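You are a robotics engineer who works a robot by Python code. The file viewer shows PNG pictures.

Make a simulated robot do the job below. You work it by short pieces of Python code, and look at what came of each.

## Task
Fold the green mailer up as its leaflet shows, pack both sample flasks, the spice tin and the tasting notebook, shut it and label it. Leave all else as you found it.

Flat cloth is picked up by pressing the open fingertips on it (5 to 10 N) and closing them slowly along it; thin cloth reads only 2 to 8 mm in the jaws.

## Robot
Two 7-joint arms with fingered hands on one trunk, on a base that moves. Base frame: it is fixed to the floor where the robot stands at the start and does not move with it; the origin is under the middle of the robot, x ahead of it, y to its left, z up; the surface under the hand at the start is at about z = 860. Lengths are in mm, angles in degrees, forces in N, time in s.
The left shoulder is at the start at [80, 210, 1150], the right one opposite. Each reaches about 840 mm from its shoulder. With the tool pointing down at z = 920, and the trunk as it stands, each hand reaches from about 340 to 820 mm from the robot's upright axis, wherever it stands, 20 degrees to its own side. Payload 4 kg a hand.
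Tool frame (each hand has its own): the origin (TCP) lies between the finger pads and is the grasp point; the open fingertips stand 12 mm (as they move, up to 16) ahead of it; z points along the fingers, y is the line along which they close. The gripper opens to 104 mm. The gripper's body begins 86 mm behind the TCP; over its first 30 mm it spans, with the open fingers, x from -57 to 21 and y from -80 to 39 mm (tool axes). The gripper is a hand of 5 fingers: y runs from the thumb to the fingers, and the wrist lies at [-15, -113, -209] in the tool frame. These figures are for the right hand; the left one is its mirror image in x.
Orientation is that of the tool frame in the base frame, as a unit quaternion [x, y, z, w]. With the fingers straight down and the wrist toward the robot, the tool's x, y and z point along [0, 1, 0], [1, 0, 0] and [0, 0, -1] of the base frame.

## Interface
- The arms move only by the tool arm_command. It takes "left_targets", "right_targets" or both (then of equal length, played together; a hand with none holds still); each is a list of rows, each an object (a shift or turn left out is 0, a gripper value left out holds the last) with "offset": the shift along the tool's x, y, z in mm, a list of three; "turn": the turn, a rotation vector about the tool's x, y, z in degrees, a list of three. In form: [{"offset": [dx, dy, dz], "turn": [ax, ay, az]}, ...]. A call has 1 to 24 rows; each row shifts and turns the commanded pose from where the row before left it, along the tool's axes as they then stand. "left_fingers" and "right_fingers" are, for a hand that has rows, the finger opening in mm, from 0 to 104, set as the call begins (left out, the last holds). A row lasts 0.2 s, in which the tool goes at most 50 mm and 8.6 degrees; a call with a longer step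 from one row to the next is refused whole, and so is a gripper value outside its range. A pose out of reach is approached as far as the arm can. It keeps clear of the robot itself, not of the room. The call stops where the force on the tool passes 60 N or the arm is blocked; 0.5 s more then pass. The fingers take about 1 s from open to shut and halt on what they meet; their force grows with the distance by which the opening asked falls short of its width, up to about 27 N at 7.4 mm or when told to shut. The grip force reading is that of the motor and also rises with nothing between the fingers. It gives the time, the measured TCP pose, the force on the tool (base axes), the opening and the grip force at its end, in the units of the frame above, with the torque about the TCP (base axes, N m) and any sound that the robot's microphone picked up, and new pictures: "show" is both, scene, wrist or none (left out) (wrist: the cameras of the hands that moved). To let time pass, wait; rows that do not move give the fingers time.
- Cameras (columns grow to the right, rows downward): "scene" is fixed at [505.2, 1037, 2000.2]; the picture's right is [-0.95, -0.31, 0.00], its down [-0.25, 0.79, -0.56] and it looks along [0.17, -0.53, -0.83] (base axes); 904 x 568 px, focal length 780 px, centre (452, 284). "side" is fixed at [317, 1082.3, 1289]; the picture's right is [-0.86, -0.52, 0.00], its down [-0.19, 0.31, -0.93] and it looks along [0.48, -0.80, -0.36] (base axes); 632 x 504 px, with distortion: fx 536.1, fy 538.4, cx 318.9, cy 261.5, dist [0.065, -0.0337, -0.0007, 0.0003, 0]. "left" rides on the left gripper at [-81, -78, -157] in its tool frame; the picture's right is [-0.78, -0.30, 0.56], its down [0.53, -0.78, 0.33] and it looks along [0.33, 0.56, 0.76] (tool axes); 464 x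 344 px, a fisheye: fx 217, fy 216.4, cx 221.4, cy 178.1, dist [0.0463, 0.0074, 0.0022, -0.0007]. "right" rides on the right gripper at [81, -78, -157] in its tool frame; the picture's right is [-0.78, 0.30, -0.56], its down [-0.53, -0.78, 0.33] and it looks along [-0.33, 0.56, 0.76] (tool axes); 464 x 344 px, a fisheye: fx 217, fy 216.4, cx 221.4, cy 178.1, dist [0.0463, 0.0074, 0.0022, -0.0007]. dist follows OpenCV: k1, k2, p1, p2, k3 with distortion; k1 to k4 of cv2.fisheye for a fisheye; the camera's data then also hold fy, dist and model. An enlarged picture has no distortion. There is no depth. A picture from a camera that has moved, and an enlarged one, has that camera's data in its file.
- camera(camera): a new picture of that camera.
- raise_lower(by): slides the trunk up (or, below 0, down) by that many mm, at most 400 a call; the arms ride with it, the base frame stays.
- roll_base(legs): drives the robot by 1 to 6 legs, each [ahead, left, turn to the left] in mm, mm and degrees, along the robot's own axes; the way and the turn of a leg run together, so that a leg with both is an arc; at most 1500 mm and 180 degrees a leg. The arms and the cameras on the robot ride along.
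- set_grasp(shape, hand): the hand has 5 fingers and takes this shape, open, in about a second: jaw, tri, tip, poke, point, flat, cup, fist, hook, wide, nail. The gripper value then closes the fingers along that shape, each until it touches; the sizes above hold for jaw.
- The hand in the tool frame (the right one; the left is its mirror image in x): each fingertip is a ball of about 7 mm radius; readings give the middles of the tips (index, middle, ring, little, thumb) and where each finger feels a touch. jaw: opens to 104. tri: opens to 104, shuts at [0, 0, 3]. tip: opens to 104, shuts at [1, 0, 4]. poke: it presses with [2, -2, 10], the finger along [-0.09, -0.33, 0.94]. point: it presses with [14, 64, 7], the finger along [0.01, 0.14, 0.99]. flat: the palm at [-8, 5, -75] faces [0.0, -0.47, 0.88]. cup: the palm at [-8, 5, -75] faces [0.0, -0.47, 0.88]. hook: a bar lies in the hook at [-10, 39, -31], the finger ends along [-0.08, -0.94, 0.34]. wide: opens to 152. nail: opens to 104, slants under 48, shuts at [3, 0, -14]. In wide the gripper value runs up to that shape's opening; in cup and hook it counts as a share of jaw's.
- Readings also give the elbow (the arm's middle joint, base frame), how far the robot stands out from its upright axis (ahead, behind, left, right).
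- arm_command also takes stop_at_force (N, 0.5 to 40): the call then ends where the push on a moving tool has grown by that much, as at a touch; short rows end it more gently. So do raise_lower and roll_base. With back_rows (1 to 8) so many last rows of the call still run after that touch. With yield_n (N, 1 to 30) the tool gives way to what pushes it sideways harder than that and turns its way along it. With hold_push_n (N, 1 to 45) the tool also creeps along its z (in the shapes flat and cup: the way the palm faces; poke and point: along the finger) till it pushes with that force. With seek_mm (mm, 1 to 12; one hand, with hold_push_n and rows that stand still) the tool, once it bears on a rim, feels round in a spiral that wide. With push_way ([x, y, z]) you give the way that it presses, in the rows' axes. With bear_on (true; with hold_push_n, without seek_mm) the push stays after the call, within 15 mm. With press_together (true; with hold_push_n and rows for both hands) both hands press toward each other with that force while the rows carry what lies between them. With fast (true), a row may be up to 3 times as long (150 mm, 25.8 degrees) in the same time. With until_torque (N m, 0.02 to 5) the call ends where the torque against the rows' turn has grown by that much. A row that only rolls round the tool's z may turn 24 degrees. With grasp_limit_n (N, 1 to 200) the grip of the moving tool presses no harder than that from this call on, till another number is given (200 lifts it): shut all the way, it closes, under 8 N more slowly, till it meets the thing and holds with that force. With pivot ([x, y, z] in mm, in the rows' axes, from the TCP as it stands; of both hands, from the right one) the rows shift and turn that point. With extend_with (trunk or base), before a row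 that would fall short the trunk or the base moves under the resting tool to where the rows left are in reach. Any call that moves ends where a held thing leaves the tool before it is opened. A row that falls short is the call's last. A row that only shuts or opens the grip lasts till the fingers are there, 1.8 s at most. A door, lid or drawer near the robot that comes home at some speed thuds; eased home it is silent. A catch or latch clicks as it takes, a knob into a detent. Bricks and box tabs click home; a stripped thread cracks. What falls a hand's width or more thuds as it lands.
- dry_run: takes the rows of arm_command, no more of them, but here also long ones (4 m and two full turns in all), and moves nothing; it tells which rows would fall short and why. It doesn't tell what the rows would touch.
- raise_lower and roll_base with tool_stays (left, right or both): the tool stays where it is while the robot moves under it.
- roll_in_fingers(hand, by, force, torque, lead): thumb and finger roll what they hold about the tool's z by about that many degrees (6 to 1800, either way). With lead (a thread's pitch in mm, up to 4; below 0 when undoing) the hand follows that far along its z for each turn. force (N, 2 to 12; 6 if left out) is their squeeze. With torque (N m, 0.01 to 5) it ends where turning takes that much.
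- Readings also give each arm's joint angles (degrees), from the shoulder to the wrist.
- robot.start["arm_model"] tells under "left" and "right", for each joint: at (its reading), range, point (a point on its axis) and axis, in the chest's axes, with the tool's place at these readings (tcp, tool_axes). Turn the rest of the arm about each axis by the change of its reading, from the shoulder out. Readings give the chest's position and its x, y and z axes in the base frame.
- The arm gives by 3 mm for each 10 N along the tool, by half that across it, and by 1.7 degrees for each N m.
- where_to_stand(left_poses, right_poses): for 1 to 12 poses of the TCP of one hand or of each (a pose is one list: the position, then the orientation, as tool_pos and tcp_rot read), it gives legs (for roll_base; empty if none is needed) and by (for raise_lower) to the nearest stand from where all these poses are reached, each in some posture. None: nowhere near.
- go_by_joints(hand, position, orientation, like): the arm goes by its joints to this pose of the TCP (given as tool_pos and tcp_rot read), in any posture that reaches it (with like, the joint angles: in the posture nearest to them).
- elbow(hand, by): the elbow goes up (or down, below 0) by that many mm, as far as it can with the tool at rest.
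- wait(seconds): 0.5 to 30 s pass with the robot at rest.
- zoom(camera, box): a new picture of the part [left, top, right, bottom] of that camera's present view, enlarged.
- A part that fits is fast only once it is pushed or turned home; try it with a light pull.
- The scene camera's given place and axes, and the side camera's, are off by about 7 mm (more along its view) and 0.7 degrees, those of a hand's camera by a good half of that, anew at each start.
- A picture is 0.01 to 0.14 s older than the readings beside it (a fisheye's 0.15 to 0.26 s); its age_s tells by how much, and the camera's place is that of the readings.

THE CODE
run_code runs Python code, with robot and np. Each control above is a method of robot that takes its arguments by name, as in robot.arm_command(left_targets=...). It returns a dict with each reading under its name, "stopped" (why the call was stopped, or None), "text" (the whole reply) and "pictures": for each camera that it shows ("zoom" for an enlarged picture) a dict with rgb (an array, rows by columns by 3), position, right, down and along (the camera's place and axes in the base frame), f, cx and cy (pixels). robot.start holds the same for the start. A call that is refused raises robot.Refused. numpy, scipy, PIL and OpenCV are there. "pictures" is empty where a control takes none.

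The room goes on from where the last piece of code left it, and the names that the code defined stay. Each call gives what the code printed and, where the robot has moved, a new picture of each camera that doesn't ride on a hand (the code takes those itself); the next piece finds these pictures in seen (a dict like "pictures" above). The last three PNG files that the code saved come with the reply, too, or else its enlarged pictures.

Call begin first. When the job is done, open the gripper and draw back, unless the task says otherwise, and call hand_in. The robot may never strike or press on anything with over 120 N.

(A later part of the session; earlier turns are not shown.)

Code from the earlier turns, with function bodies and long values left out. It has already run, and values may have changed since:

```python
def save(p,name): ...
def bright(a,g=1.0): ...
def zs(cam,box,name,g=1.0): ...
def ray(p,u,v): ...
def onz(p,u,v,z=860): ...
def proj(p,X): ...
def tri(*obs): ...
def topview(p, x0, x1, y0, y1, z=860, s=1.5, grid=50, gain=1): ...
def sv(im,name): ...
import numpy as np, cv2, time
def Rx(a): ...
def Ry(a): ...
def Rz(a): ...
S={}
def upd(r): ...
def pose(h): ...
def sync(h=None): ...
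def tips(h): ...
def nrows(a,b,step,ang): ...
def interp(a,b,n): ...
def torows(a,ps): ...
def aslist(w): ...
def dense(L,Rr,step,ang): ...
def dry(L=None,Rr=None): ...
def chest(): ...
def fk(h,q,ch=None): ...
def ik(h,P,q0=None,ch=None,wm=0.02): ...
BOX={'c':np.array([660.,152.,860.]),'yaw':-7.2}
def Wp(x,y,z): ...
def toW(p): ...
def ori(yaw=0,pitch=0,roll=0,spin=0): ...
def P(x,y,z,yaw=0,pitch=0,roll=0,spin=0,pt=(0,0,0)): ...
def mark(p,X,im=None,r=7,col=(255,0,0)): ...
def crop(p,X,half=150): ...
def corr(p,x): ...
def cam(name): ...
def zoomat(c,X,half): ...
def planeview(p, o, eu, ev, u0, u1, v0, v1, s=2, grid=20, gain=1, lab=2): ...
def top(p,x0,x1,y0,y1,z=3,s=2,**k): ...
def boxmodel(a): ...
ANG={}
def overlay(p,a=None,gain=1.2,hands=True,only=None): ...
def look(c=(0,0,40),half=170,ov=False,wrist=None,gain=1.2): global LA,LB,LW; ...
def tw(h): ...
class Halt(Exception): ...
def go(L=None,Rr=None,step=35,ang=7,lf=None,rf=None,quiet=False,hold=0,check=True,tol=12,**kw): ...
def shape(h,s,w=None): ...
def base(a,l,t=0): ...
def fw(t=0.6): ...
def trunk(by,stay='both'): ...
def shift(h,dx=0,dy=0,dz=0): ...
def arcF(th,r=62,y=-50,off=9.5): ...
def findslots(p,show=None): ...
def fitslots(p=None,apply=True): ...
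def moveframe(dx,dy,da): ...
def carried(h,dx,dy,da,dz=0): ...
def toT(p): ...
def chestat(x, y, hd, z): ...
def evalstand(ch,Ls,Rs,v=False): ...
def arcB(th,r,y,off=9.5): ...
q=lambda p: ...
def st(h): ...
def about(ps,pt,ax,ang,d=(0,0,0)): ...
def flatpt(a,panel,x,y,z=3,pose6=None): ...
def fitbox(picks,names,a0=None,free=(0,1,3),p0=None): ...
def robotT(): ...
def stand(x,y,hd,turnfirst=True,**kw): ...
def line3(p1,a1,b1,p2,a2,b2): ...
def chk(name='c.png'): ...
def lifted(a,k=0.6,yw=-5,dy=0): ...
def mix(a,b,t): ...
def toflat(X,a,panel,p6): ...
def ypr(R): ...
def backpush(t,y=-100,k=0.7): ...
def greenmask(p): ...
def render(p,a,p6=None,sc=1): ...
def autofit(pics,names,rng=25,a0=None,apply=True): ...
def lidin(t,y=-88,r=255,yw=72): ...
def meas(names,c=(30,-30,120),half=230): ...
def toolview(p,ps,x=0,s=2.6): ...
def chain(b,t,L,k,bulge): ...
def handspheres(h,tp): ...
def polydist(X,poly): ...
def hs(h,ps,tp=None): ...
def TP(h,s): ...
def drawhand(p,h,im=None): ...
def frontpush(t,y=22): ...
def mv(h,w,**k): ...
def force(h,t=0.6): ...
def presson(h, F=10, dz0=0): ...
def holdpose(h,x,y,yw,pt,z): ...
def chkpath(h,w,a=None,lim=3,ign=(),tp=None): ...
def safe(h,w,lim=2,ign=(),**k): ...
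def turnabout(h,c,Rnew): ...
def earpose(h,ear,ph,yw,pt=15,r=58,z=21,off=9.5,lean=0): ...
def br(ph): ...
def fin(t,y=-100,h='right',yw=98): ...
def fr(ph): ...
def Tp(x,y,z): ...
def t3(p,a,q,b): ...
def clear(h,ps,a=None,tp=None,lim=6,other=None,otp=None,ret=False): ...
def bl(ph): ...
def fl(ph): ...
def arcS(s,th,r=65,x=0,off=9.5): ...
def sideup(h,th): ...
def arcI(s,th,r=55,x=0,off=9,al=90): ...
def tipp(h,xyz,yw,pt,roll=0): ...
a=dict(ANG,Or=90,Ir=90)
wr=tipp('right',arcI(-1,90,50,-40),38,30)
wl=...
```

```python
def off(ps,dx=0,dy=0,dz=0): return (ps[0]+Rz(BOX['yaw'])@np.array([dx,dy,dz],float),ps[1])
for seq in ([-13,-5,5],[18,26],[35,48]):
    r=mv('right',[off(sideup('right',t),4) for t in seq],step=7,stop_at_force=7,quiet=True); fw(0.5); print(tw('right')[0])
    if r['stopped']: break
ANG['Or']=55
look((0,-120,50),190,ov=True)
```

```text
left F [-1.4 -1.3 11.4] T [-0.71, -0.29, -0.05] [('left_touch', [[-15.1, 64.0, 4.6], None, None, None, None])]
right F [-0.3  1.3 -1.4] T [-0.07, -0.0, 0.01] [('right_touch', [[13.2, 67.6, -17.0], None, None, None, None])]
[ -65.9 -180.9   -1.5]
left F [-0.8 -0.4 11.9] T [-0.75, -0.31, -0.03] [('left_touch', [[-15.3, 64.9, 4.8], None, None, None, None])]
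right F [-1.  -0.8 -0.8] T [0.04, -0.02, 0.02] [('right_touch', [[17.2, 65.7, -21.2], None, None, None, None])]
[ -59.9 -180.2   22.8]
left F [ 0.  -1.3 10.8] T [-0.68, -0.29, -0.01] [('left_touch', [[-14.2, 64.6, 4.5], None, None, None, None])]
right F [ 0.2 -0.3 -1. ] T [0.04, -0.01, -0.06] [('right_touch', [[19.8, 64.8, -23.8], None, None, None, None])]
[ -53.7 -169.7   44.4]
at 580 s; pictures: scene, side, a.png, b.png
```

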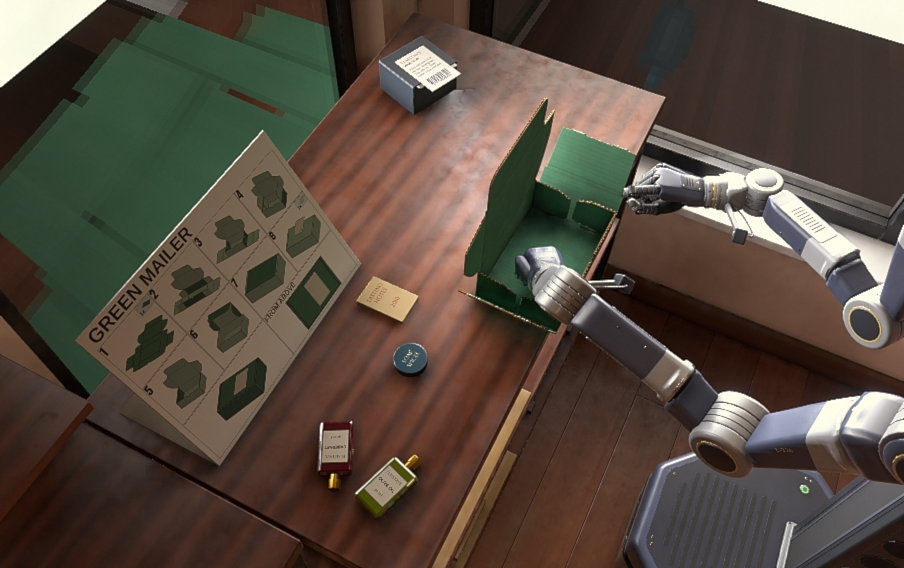

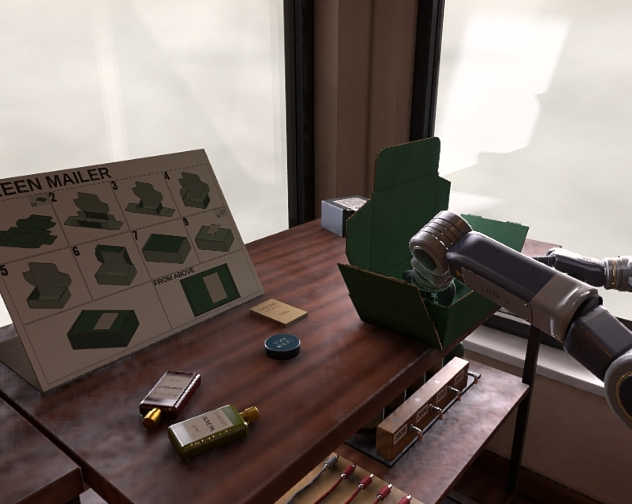

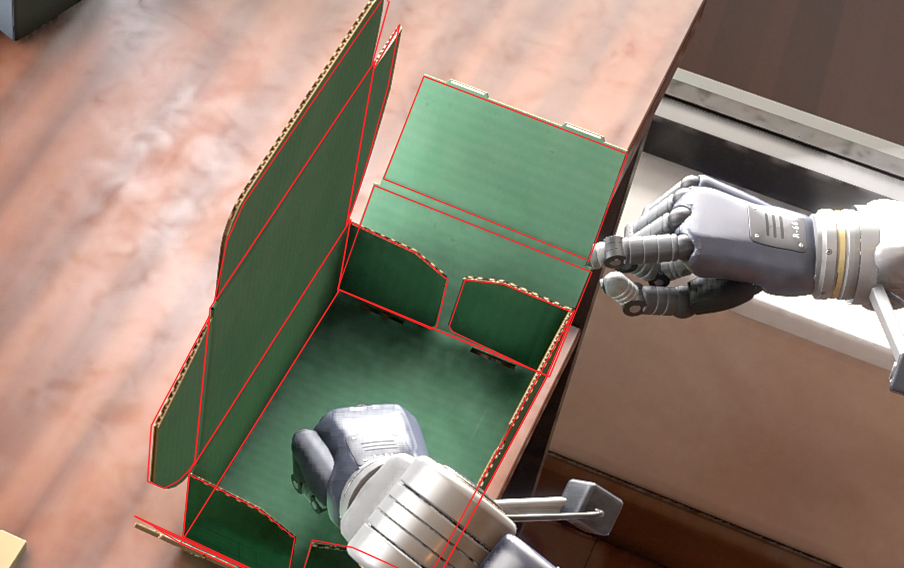

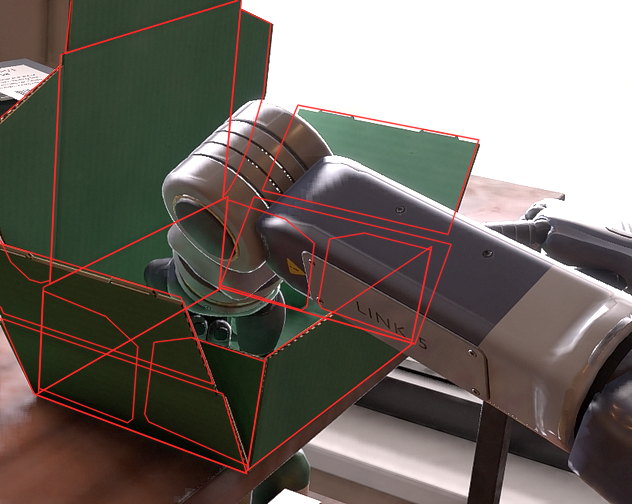

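```python
for seq in ([60,75],[86,91]):
    r=mv('right',[off(sideup('right',t),4) for t in seq],step=7,stop_at_force=6,quiet=True); fw(0.5); print(tw('right')[0])
    if r['stopped']: break
ANG['Or']=89
look((0,-120,70),170,ov=True,wrist='right')
```

```text
left F [ 0.  -1.1 12.1] T [-0.73, -0.29, 0.0] [('left_touch', [[-13.6, 62.2, 4.3], None, None, None, None])]
right F [ 0.2 -1.5 -1.2] T [0.05, 0.03, -0.07] [('right_touch', [[18.7, 67.7, 6.3], None, None, None, None])]
[ -47.4 -144.5   62.1]
left F [-0.3  0.5 12. ] T [-0.75, -0.31, -0.01] [('left_touch', [[-15.0, 63.4, 5.8], None, None, None, None])]
right F [ 0.8 -4.2 -0.6] T [0.06, 0.03, -0.18] [('right_touch', [[17.9, 67.3, 4.0], None, None, None, None])]
[ -47.  -127.2   68.1]
at 584 s; pictures: scene, side, a.png, b.png, c.png
```

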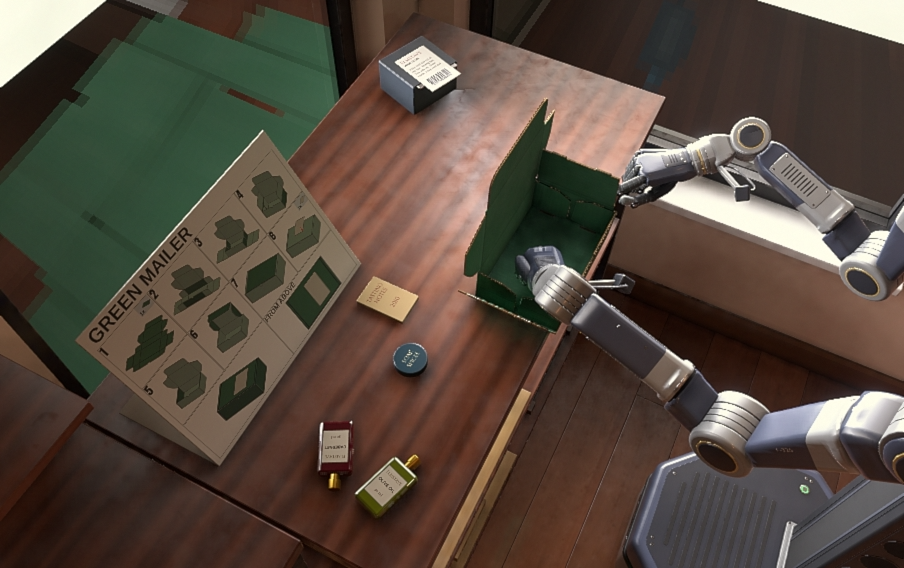

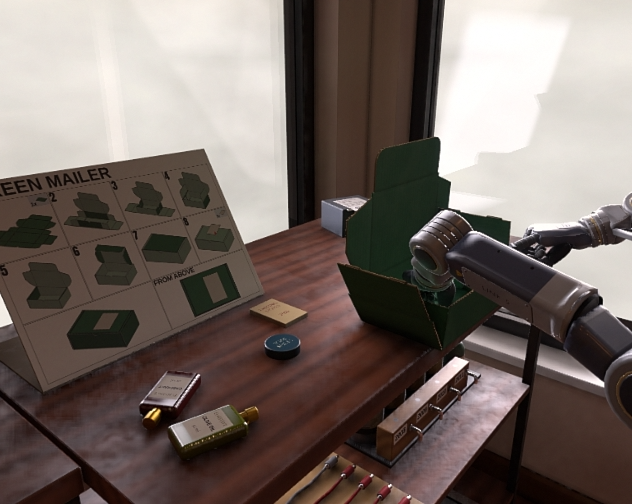

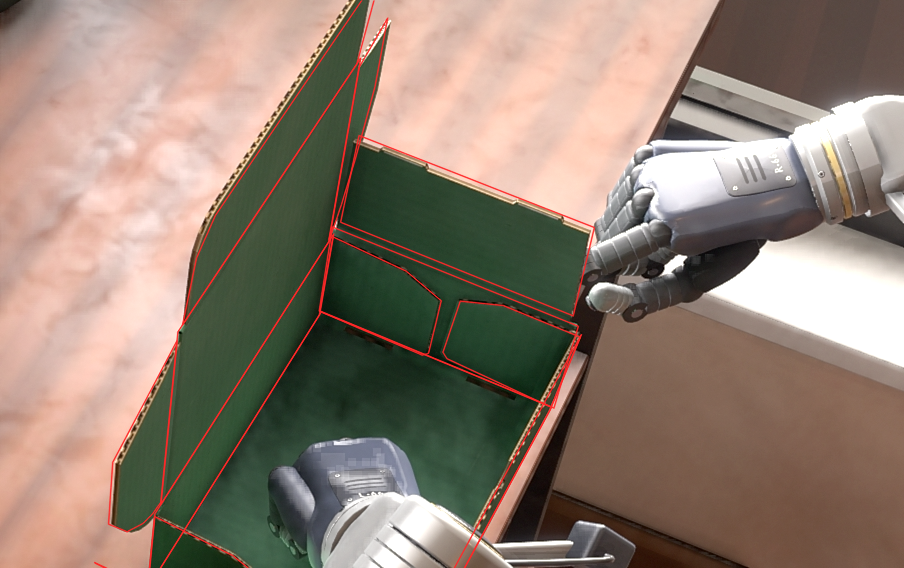

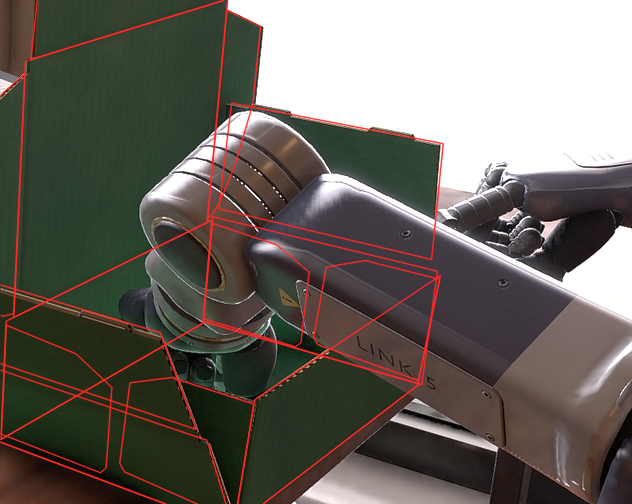

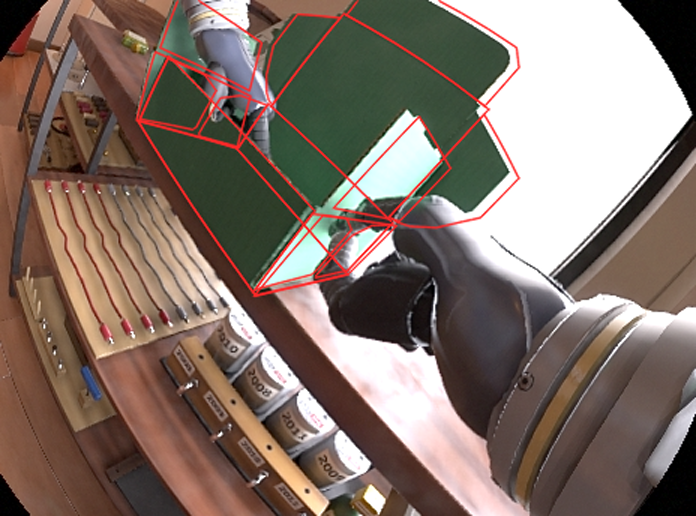

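```python
def pushI(h,th,r=55,x=-40,pt=None):
    s=1 if h=='left' else -1
    return tipp(h,arcI(s,th,r,x),-s*38,float(np.interp(th,[0,40,90],[30,25,10])) if pt is None else pt)
r=mv('right',[tipp('right',(-45,-129,72),38,30),tipp('right',(-42,-129.5,100),38,30),off(pushI('right',0),dy=-2)],step=10,stop_at_force=6,quiet=True); fw(0.5); print(tw('right')[0])
if not r['stopped']:
  for seq in ([10,20],[32,45]):
    r=mv('right',[pushI('right',t) for t in seq],step=7,stop_at_force=6,quiet=True); fw(0.5); print(tw('right')[0])
    if r['stopped']: break
ANG.update(Or=90,Ir=45)
look((0,-90,80),150,ov=True,wrist='right')
```

```text
left F [-0.4 -1.4 11.2] T [-0.71, -0.28, -0.02] [('left_touch', [[-15.8, 64.6, 4.9], None, None, None, None])]
right F [-0.1 -0.5  1.2] T [0.04, -0.02, -0.02] [('right_touch', [[19.1, 68.2, 4.9], None, None, None, None])]
[ -42.4 -128.4  141.4]
left F [ 0.2 -0.5 12.1] T [-0.7, -0.29, -0.03] [('left_touch', [[-14.8, 64.2, 5.4], None, None, None, None])]
right F [ 0.1 -1.1 -0.3] T [0.03, -0.03, -0.04] [('right_touch', [[18.1, 67.6, 4.5], None, None, None, None])]
[ -42.1 -106.1  140. ]
left F [-0.1  1.1 12.5] T [-0.72, -0.28, -0.02] [('left_touch', [[-15.2, 63.9, 4.8], None, None, None, None])]
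right F [ 0.4 -1.9  1.1] T [0.09, -0.03, -0.09] [('right_touch', [[17.8, 69.3, 5.1], None, None, None, None])]
[-41.7 -82.8 132.1]
at 592 s; pictures: scene, side, a.png, b.png, c.png
```

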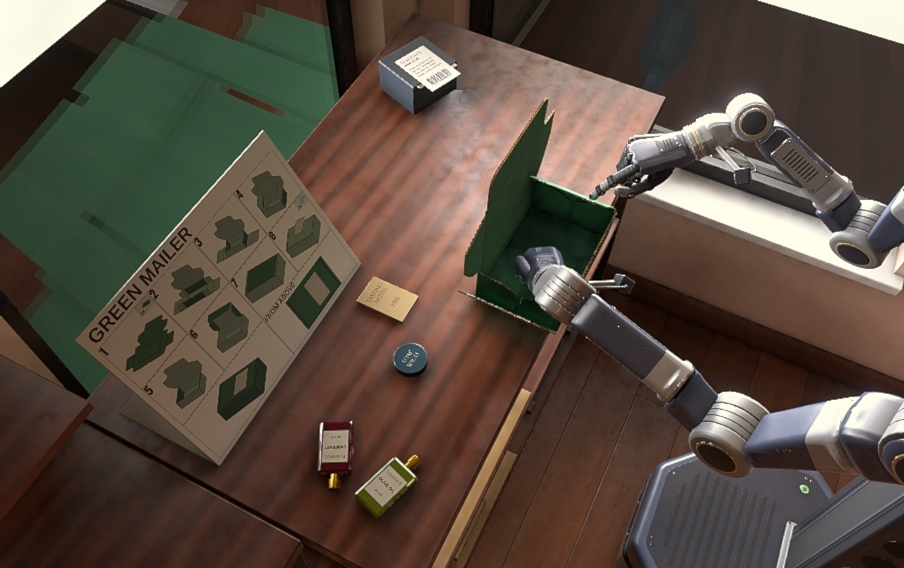

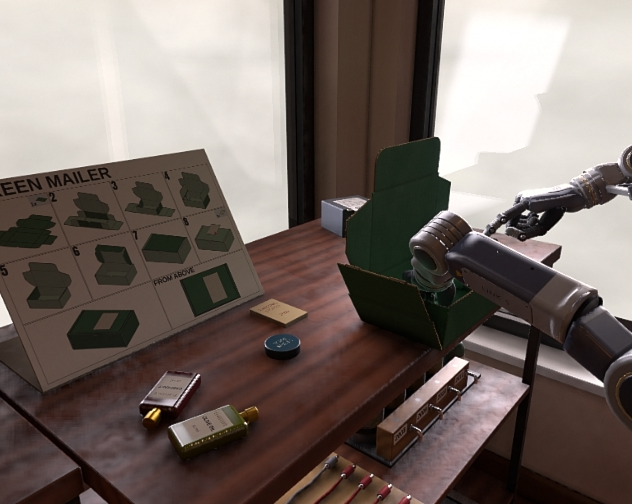

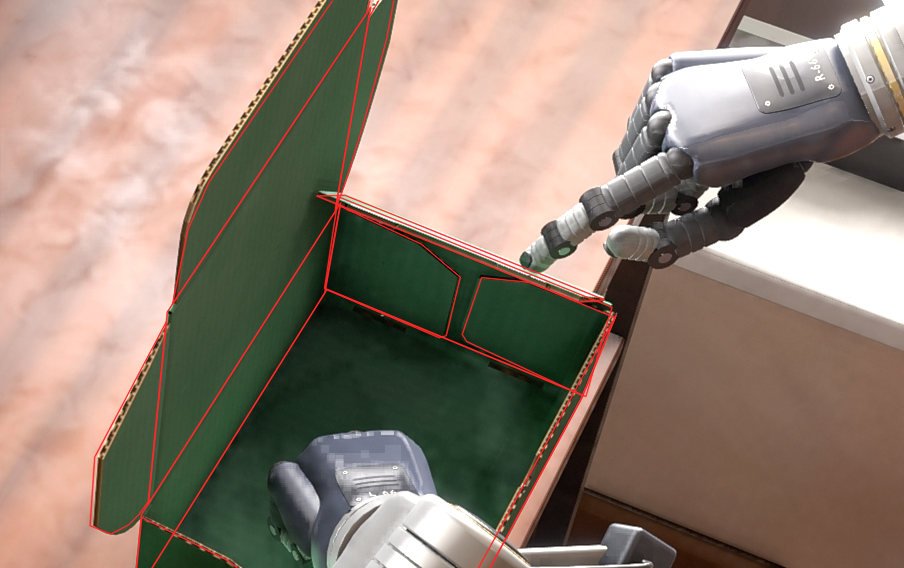

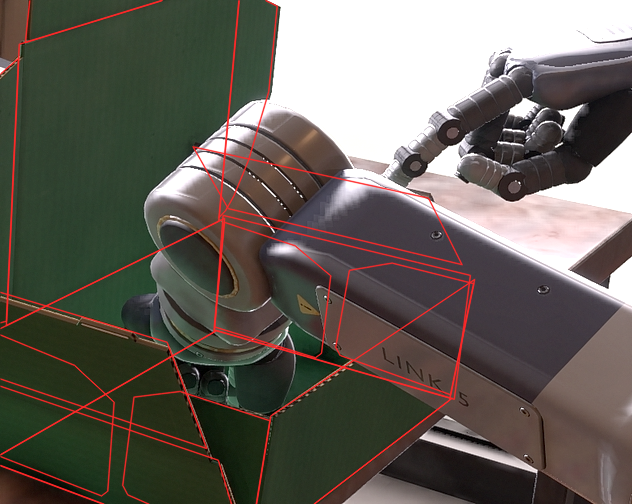

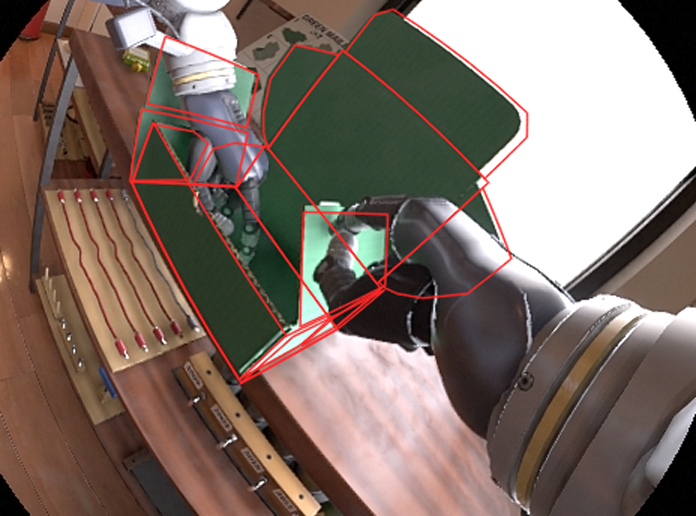

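```python
for seq in ([57,70],[80,90]):
    r=mv('right',[pushI('right',t,x=-38) for t in seq],step=7,stop_at_force=6,quiet=True); fw(0.5); print(tw('right')[0])
    if r['stopped']: break
ANG.update(Or=90,Ir=90)
look((0,-90,70),120,ov=True,wrist='right')
```

```text
left F [-0.1  0.4 11.8] T [-0.71, -0.28, -0.02] [('left_touch', [[-15.0, 63.6, 3.3], None, None, None, None])]
right F [-1.4 -0.8  1.4] T [0.08, -0.05, 0.02] [('right_touch', [[17.7, 67.0, 5.0], None, None, None, None])]
[-40.  -63.5 114.3]
left F [-0.6 -0.1 12. ] T [-0.71, -0.28, -0.01] [('left_touch', [[-15.2, 64.7, 4.0], None, None, None, None])]
right F [ 0.6 -1.   1.3] T [0.08, -0.05, -0.03] [('right_touch', [[14.3, 62.4, 4.8], None, None, None, None])]
[-39.1 -55.3  94.3]
at 595 s; pictures: scene, side, a.png, b.png, c.png
```

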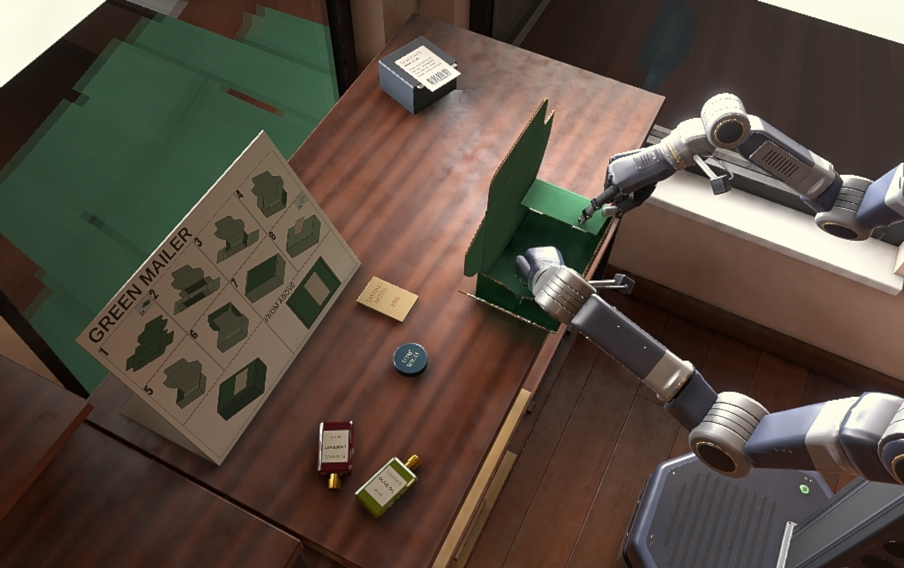

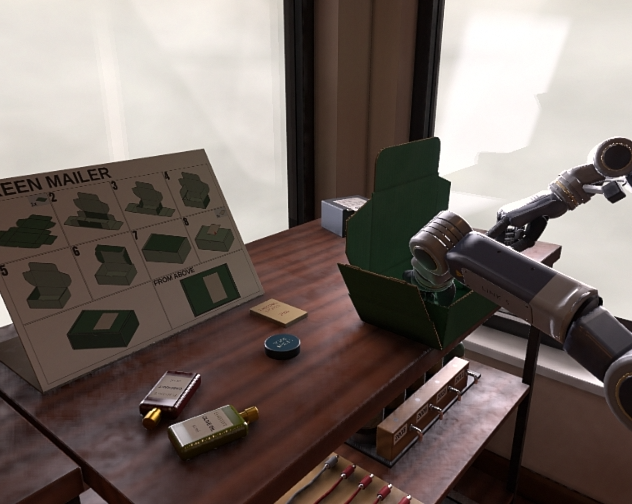

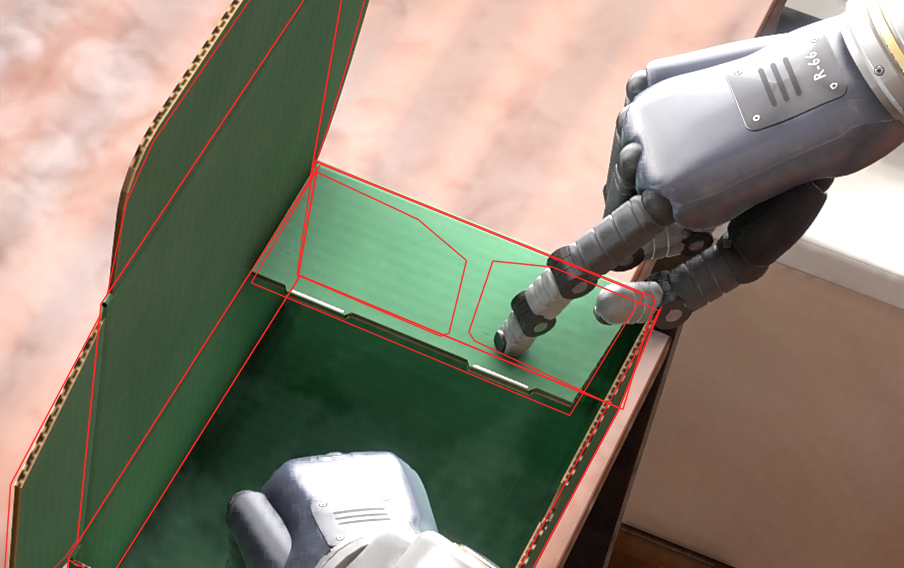

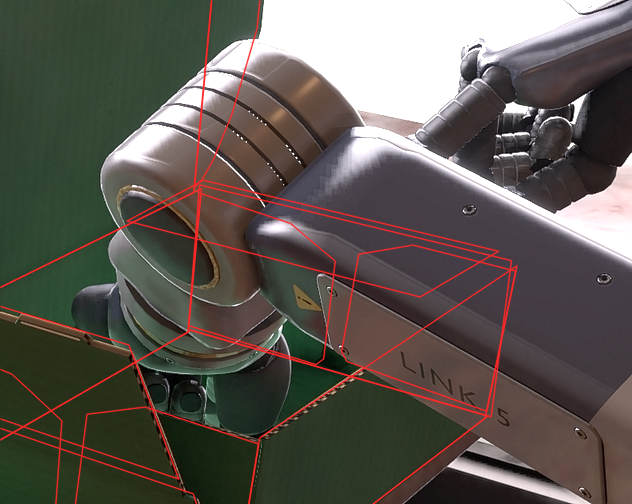

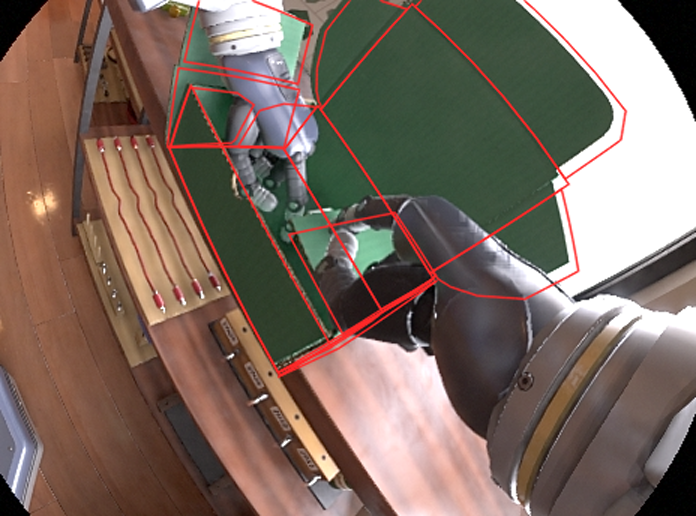

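```python
ANG['Ir']=86
mv('left',shift('left',dz=12),step=4,quiet=True,check=False,tol=20)
def inI(h,th,r=56,x=8,**k):
    s=-1 if h=='left' else 1
    return tipp(h,arcI(s,th,r,x,**k),s*62,18)
safe('left',[tipp('left',(5,-8,60),-58,10),tipp('left',(10,-10,112),-62,18),tipp('left',(12,-57,110),-62,18)],lim=3,quiet=True)
r=mv('left',inI('left',92,x=12),step=5,stop_at_force=5,quiet=True); fw(); print(tw('left')[0],tw('right')[0])
look((0,-90,70),120,ov=True,wrist='right')
```

```text
left F [-0.1 -0.   1.3] T [-0.05, -0.03, 0.02] [('left_touch', [[-14.7, 60.9, 5.2], None, None, None, None])]
right F [-0.7 -0.4  0.5] T [0.0, -0.01, 0.0] []
[ 13.7 -56.8  89.1] [-39.8 -56.7  92.8]
at 600 s; pictures: scene, side, a.png, b.png, c.png
```

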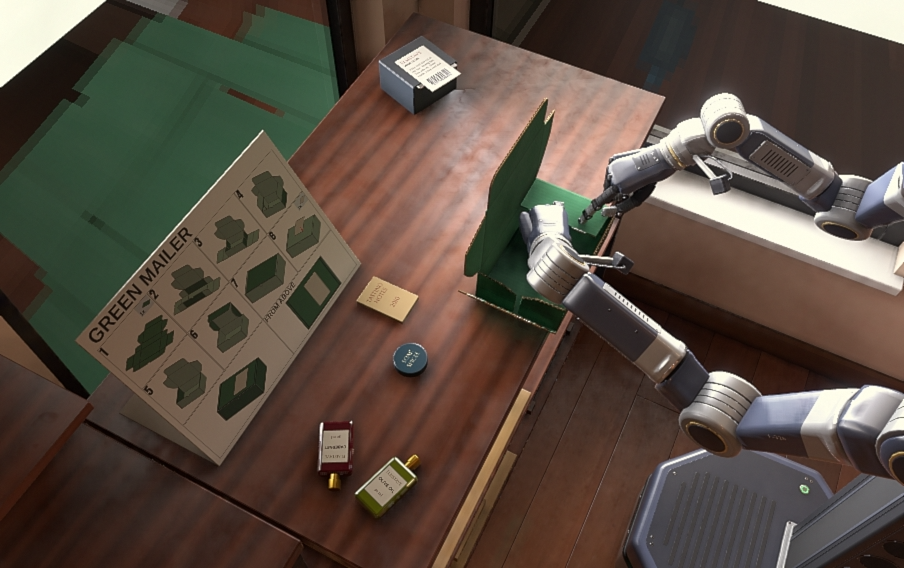

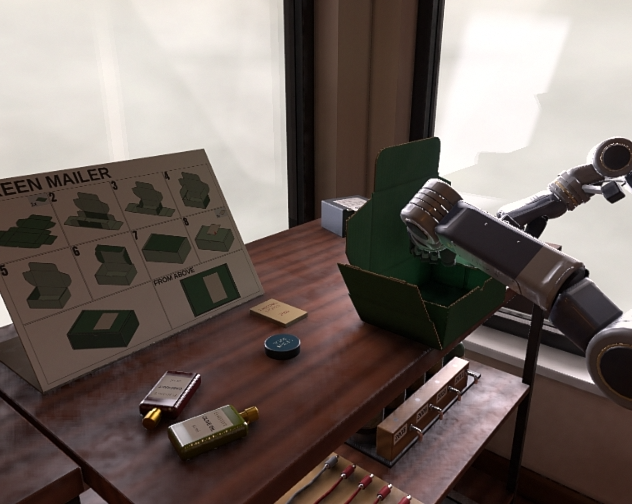

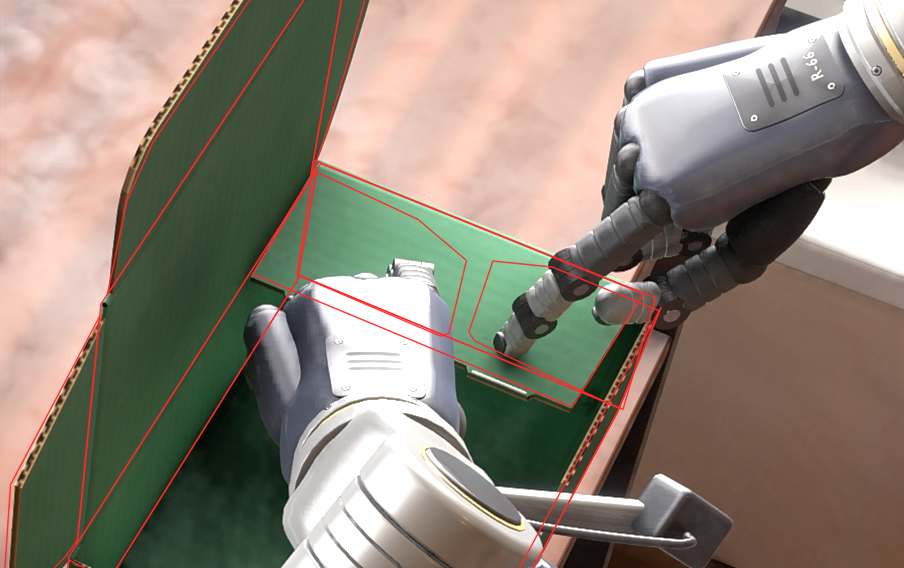

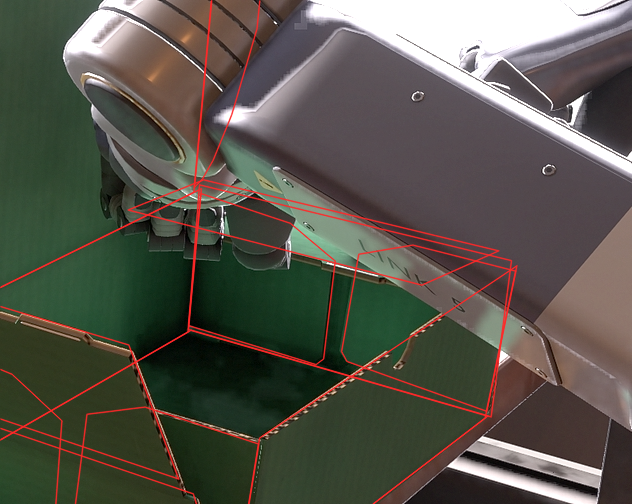

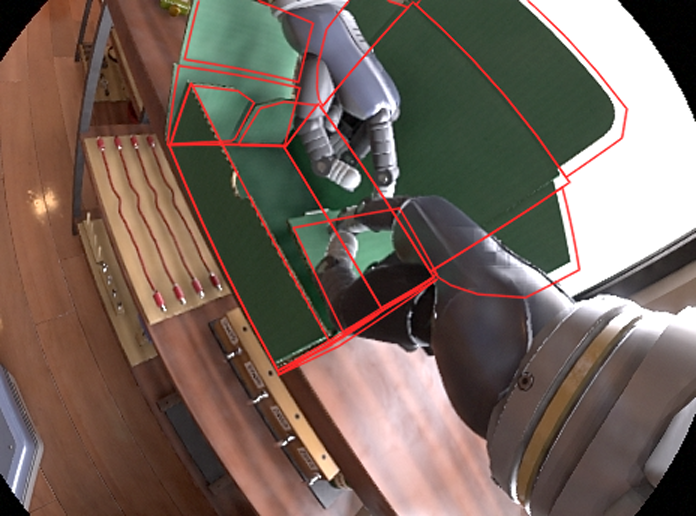

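```python
ANG['Ir']=90
safe('right',[shift('right',dz=15),tipp('right',(-20,-140,112),42,18),tipp('right',(6,-140,60),45,25)],lim=2,quiet=True)
r=mv('right',tipp('right',(8,-128,58),45,25),step=4,stop_at_force=3,quiet=True); fw(); print(tw('left')[0],tw('right')[0])
for seq in ([102,112],[122,132]):
    r=mv('left',[inI('left',t,x=10) for t in seq],step=6,stop_at_force=6,quiet=True); fw(0.5); print(tw('left')[0],tw('right')[0])
    if r['stopped']: break
ANG['Ir']=130
look((0,-90,50),120,ov=True,wrist='left')
```

```text
left F [-0.1  0.2  1.5] T [-0.08, -0.01, -0.01] [('left_touch', [[-13.5, 60.9, 5.6], None, None, None, None])]
right F [ 0.  -1.7 -0.9] T [0.0, 0.0, -0.05] [('right_touch', [[18.8, 67.8, 5.9], None, None, None, None])]
[ 13.  -57.8  88.4] [   5.6 -128.2   59.1]
left F [0.6 0.  1.8] T [-0.06, 0.01, 0.03] [('left_touch', [[-15.0, 62.1, 6.0], None, None, None, None])]
right F [0.7 0.1 0.1] T [-0.03, -0.02, 0.02] []
[  7.8 -54.6  70.1] [   6.1 -126.9   59.5]
left F [-0.   0.2  2.1] T [-0.17, -0.0, 0.03] [('left_touch', [[-19.2, 67.5, 5.2], None, None, None, None])]
right F [-0.8 -0.1 -0.5] T [-0.01, 0.02, -0.01] []
[  8.9 -62.8  52.8] [   6.1 -126.7   59.4]
at 607 s; pictures: scene, side, a.png, b.png, c.png
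```

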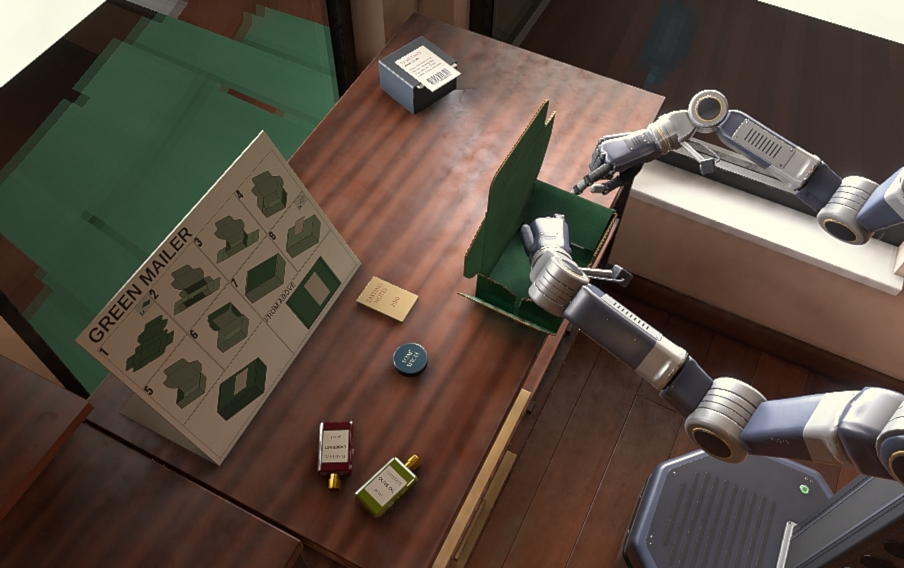

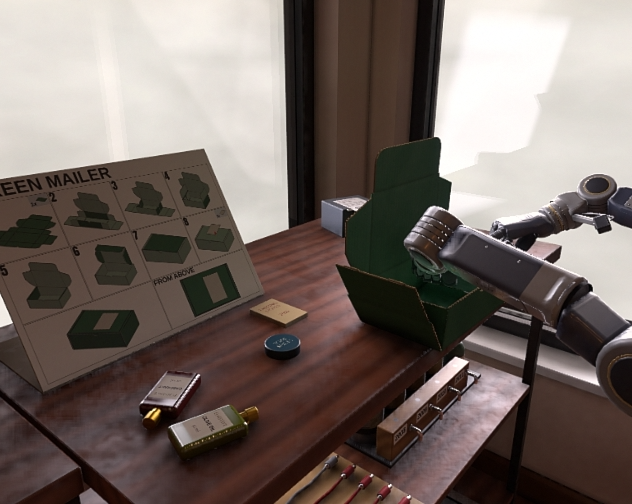

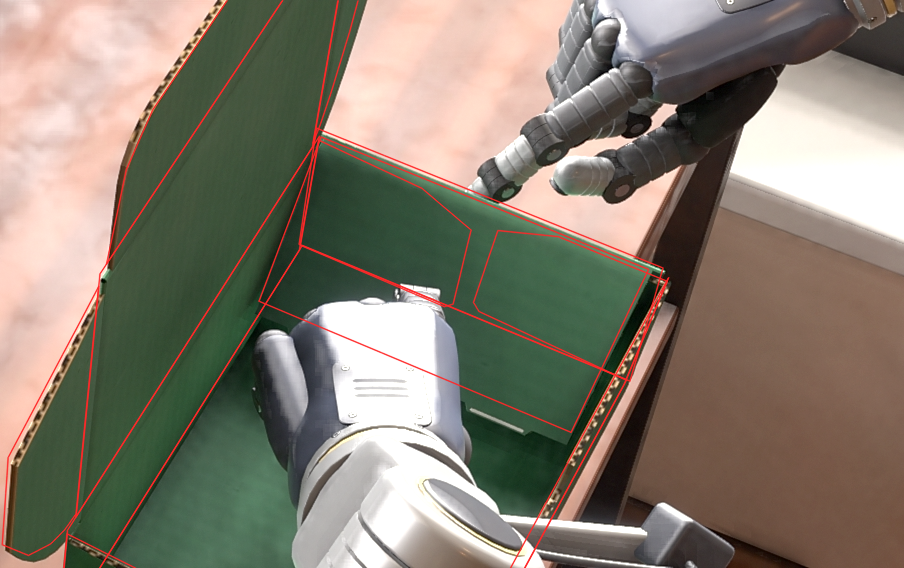

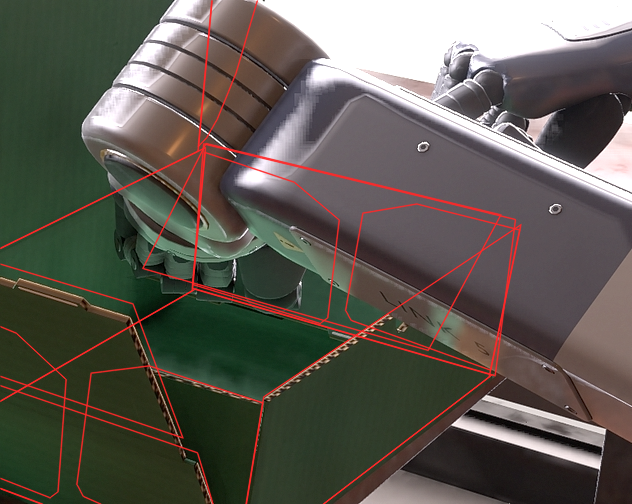

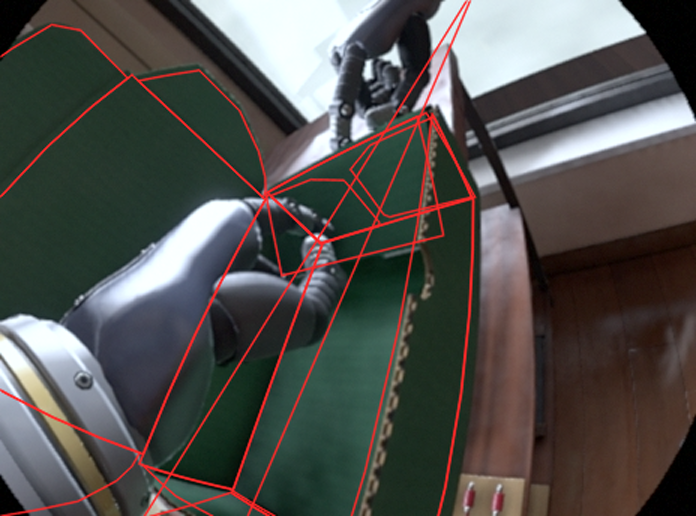

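```python
for seq in ([142,152],[160,168],[174]):
    r=mv('left',[inI('left',t,x=10) for t in seq],step=5,stop_at_force=9,quiet=True); print([l for l in r['text'].split('\n') if 'sound' in l.lower() or 'click' in l.lower()]); fw(0.5); print(tw('left')[0],tw('right')[0])
    if r['stopped']: break
ANG['Ir']=174
look((0,-90,40),110,ov=False,wrist='left')
```

```text
[]
left F [-0.   2.2  1.3] T [-0.11, -0.0, 0.06] [('left_touch', [[-18.0, 66.3, 5.9], None, None, None, None])]
right F [ 0.  -0.7  0.4] T [0.06, 0.0, -0.03] [('right_touch', [[17.7, 68.2, 4.5], None, None, None, None])]
[  9.6 -75.   34. ] [   5.  -127.5   58.7]
[]
left F [-0.8  5.1  3.4] T [-0.34, -0.07, 0.04] [('left_touch', [[-17.5, 67.2, 6.1], None, None, None, None])]
right F [-0.1 -5.8  0.8] T [0.18, -0.03, -0.22] [('right_touch', [[17.1, 67.5, 5.6], None, None, None, None])]
[ 11.5 -86.8  27.2] [   6.7 -131.4   58.8]
[]
left F [-1.5 11.1  5.3] T [-0.55, -0.09, 0.11] [('left_touch', [[-17.9, 66.5, 6.0], None, None, None, None])]
right F [ 0.1 -8.7  0.1] T [0.24, 0.03, -0.37] [('right_touch', [[18.0, 66.2, 5.7], None, None, None, None])]
[ 11.9 -89.1  29.8] [   6.7 -131.9   59.6]
at 613 s; pictures: scene, side, a.png, b.png, c.png
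```

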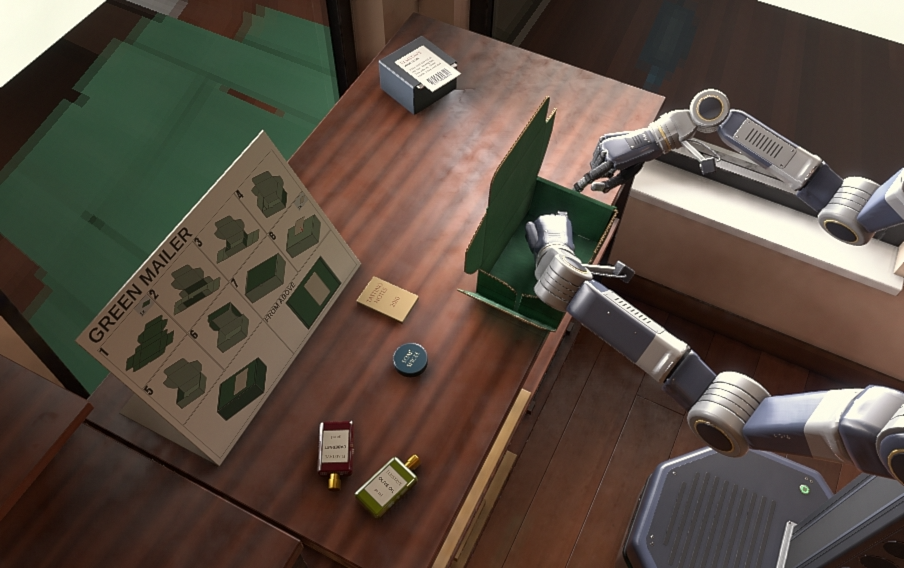

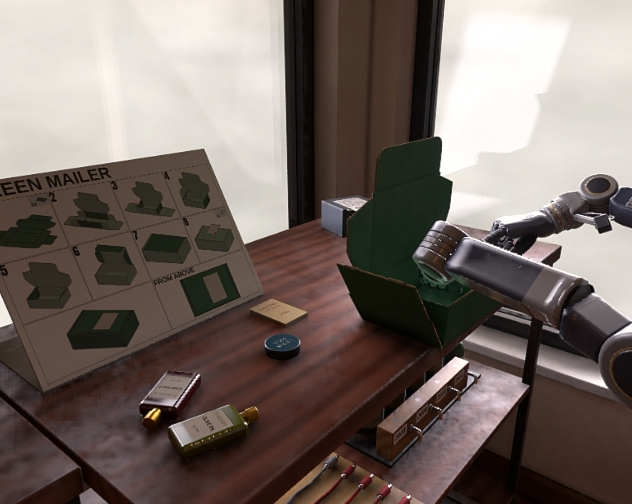

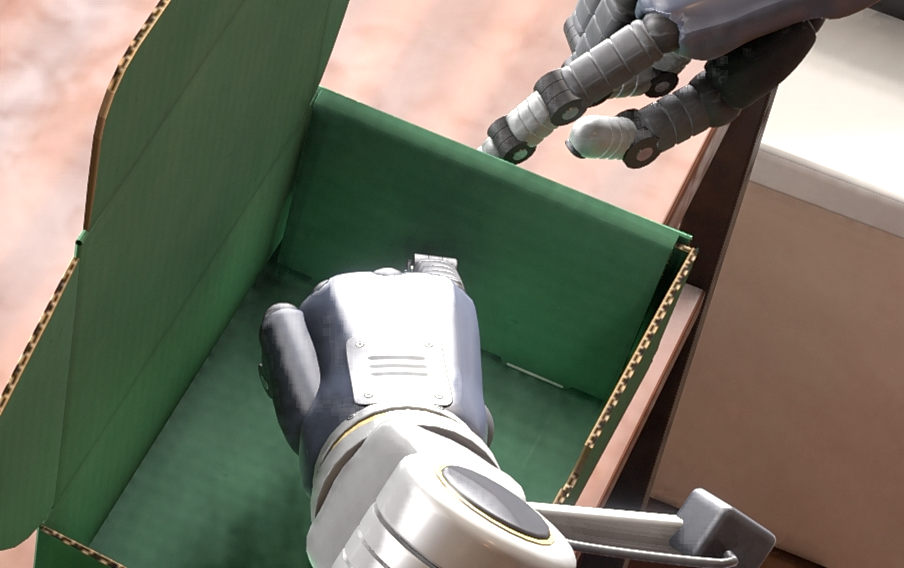

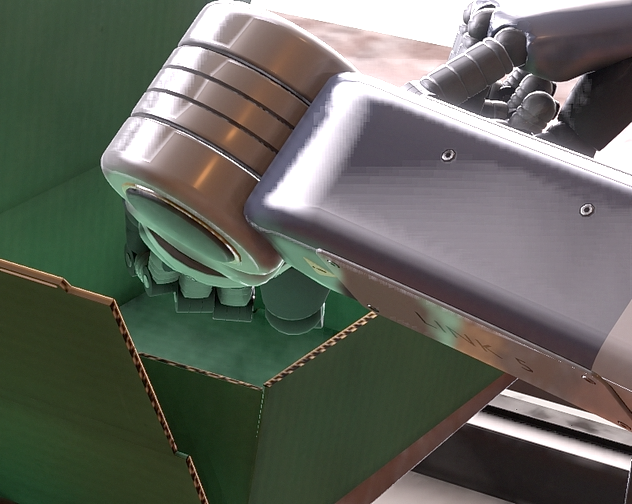

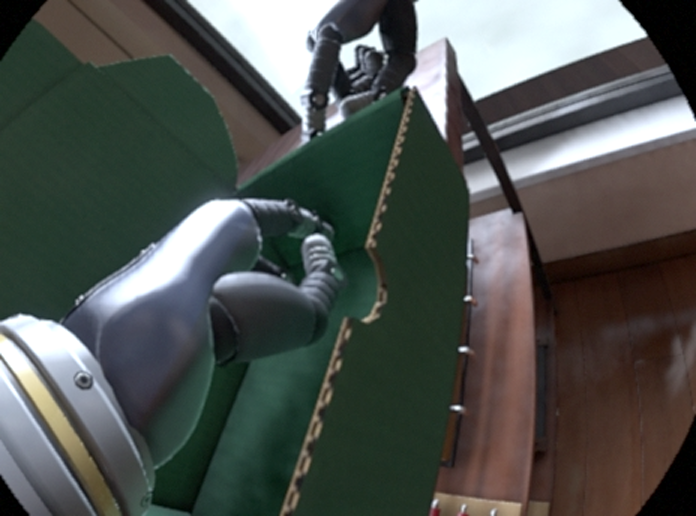

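```python
print(S['text'])
p=zoomat('scene',Wp(-45,-105,25),55); sv(bright(p['rgb'],1.8),'a.png')
q=zoomat('left',Wp(-50,-110,40),70); sv(bright(q['rgb'],1.6),'b.png')
q2=zoomat('right',Wp(-70,-115,45),70); sv(bright(q2['rgb'],1.2),'c.png')
```

```text
time_s: 613.1
left_tool_pos: [575.0, 189.9, 868.6]
left_tcp_rot: [0.974, 0.151, 0.023, 0.165]
left_wrist_force: [0.6, 11.2, 5.3]
left_mean force: [0.52, 11.68, 5.86]
left_torque: [-0.56, 0.02, 0.11]
left_width: 96.2
left_grasp_force: 0.1
left_shape: point
left_fingertips: [[-12.8, 61.3, -0.5], [9.9, -6.9, -57.9], [24.5, -9.8, -61.6], [36.8, -10.4, -67.6], [-17.9, 31.1, -26.9]]
left_touch: [[-17.9, 66.5, 6.0], -, -, -, -]
left_joint angles: [-21.6, 42.0, 6.7, 50.8, 42.6, -58.3, -61.3]
left_elbow: [259.1, 483.0, 994.4]
right_tool_pos: [528.3, 48.6, 893.5]
right_tcp_rot: [0.463, 0.859, 0.192, 0.105]
right_wrist_force: [-1.5, -8.6, 0.1]
right_mean force: [-1.51, -9.0, 0.29]
right_torque: [0.24, -0.02, -0.37]
right_width: 96.1
right_grasp_force: 0.0
right_shape: point
right_fingertips: [[13.1, 60.9, 0.4], [-9.7, -7.5, -56.7], [-24.8, -9.7, -63.3], [-37.1, -8.7, -66.8], [17.2, 31.6, -26.9]]
right_touch: [[18.0, 66.2, 5.7], -, -, -, -]
right_joint angles: [57.1, 31.7, -46.3, 76.6, 74.9, -62.5, -62.2]
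right_elbow: [95.0, 18.7, 971.1]
trunk travel left (down, up): [-607.0, 233.0]
robot x, y, heading: [-7.6, 377.6, -7.4]
stands out: [656.0, 270.0, 293.0, 454.0]
chest position: [-4.5, 376.9, 1232.6]
chest axes: [[0.9913, -0.1313, -0.0019], [0.1313, 0.9913, 0.0005], [0.0019, -0.0007, 1.0]]
at 613 s; pictures: a.png, b.png, c.png
```

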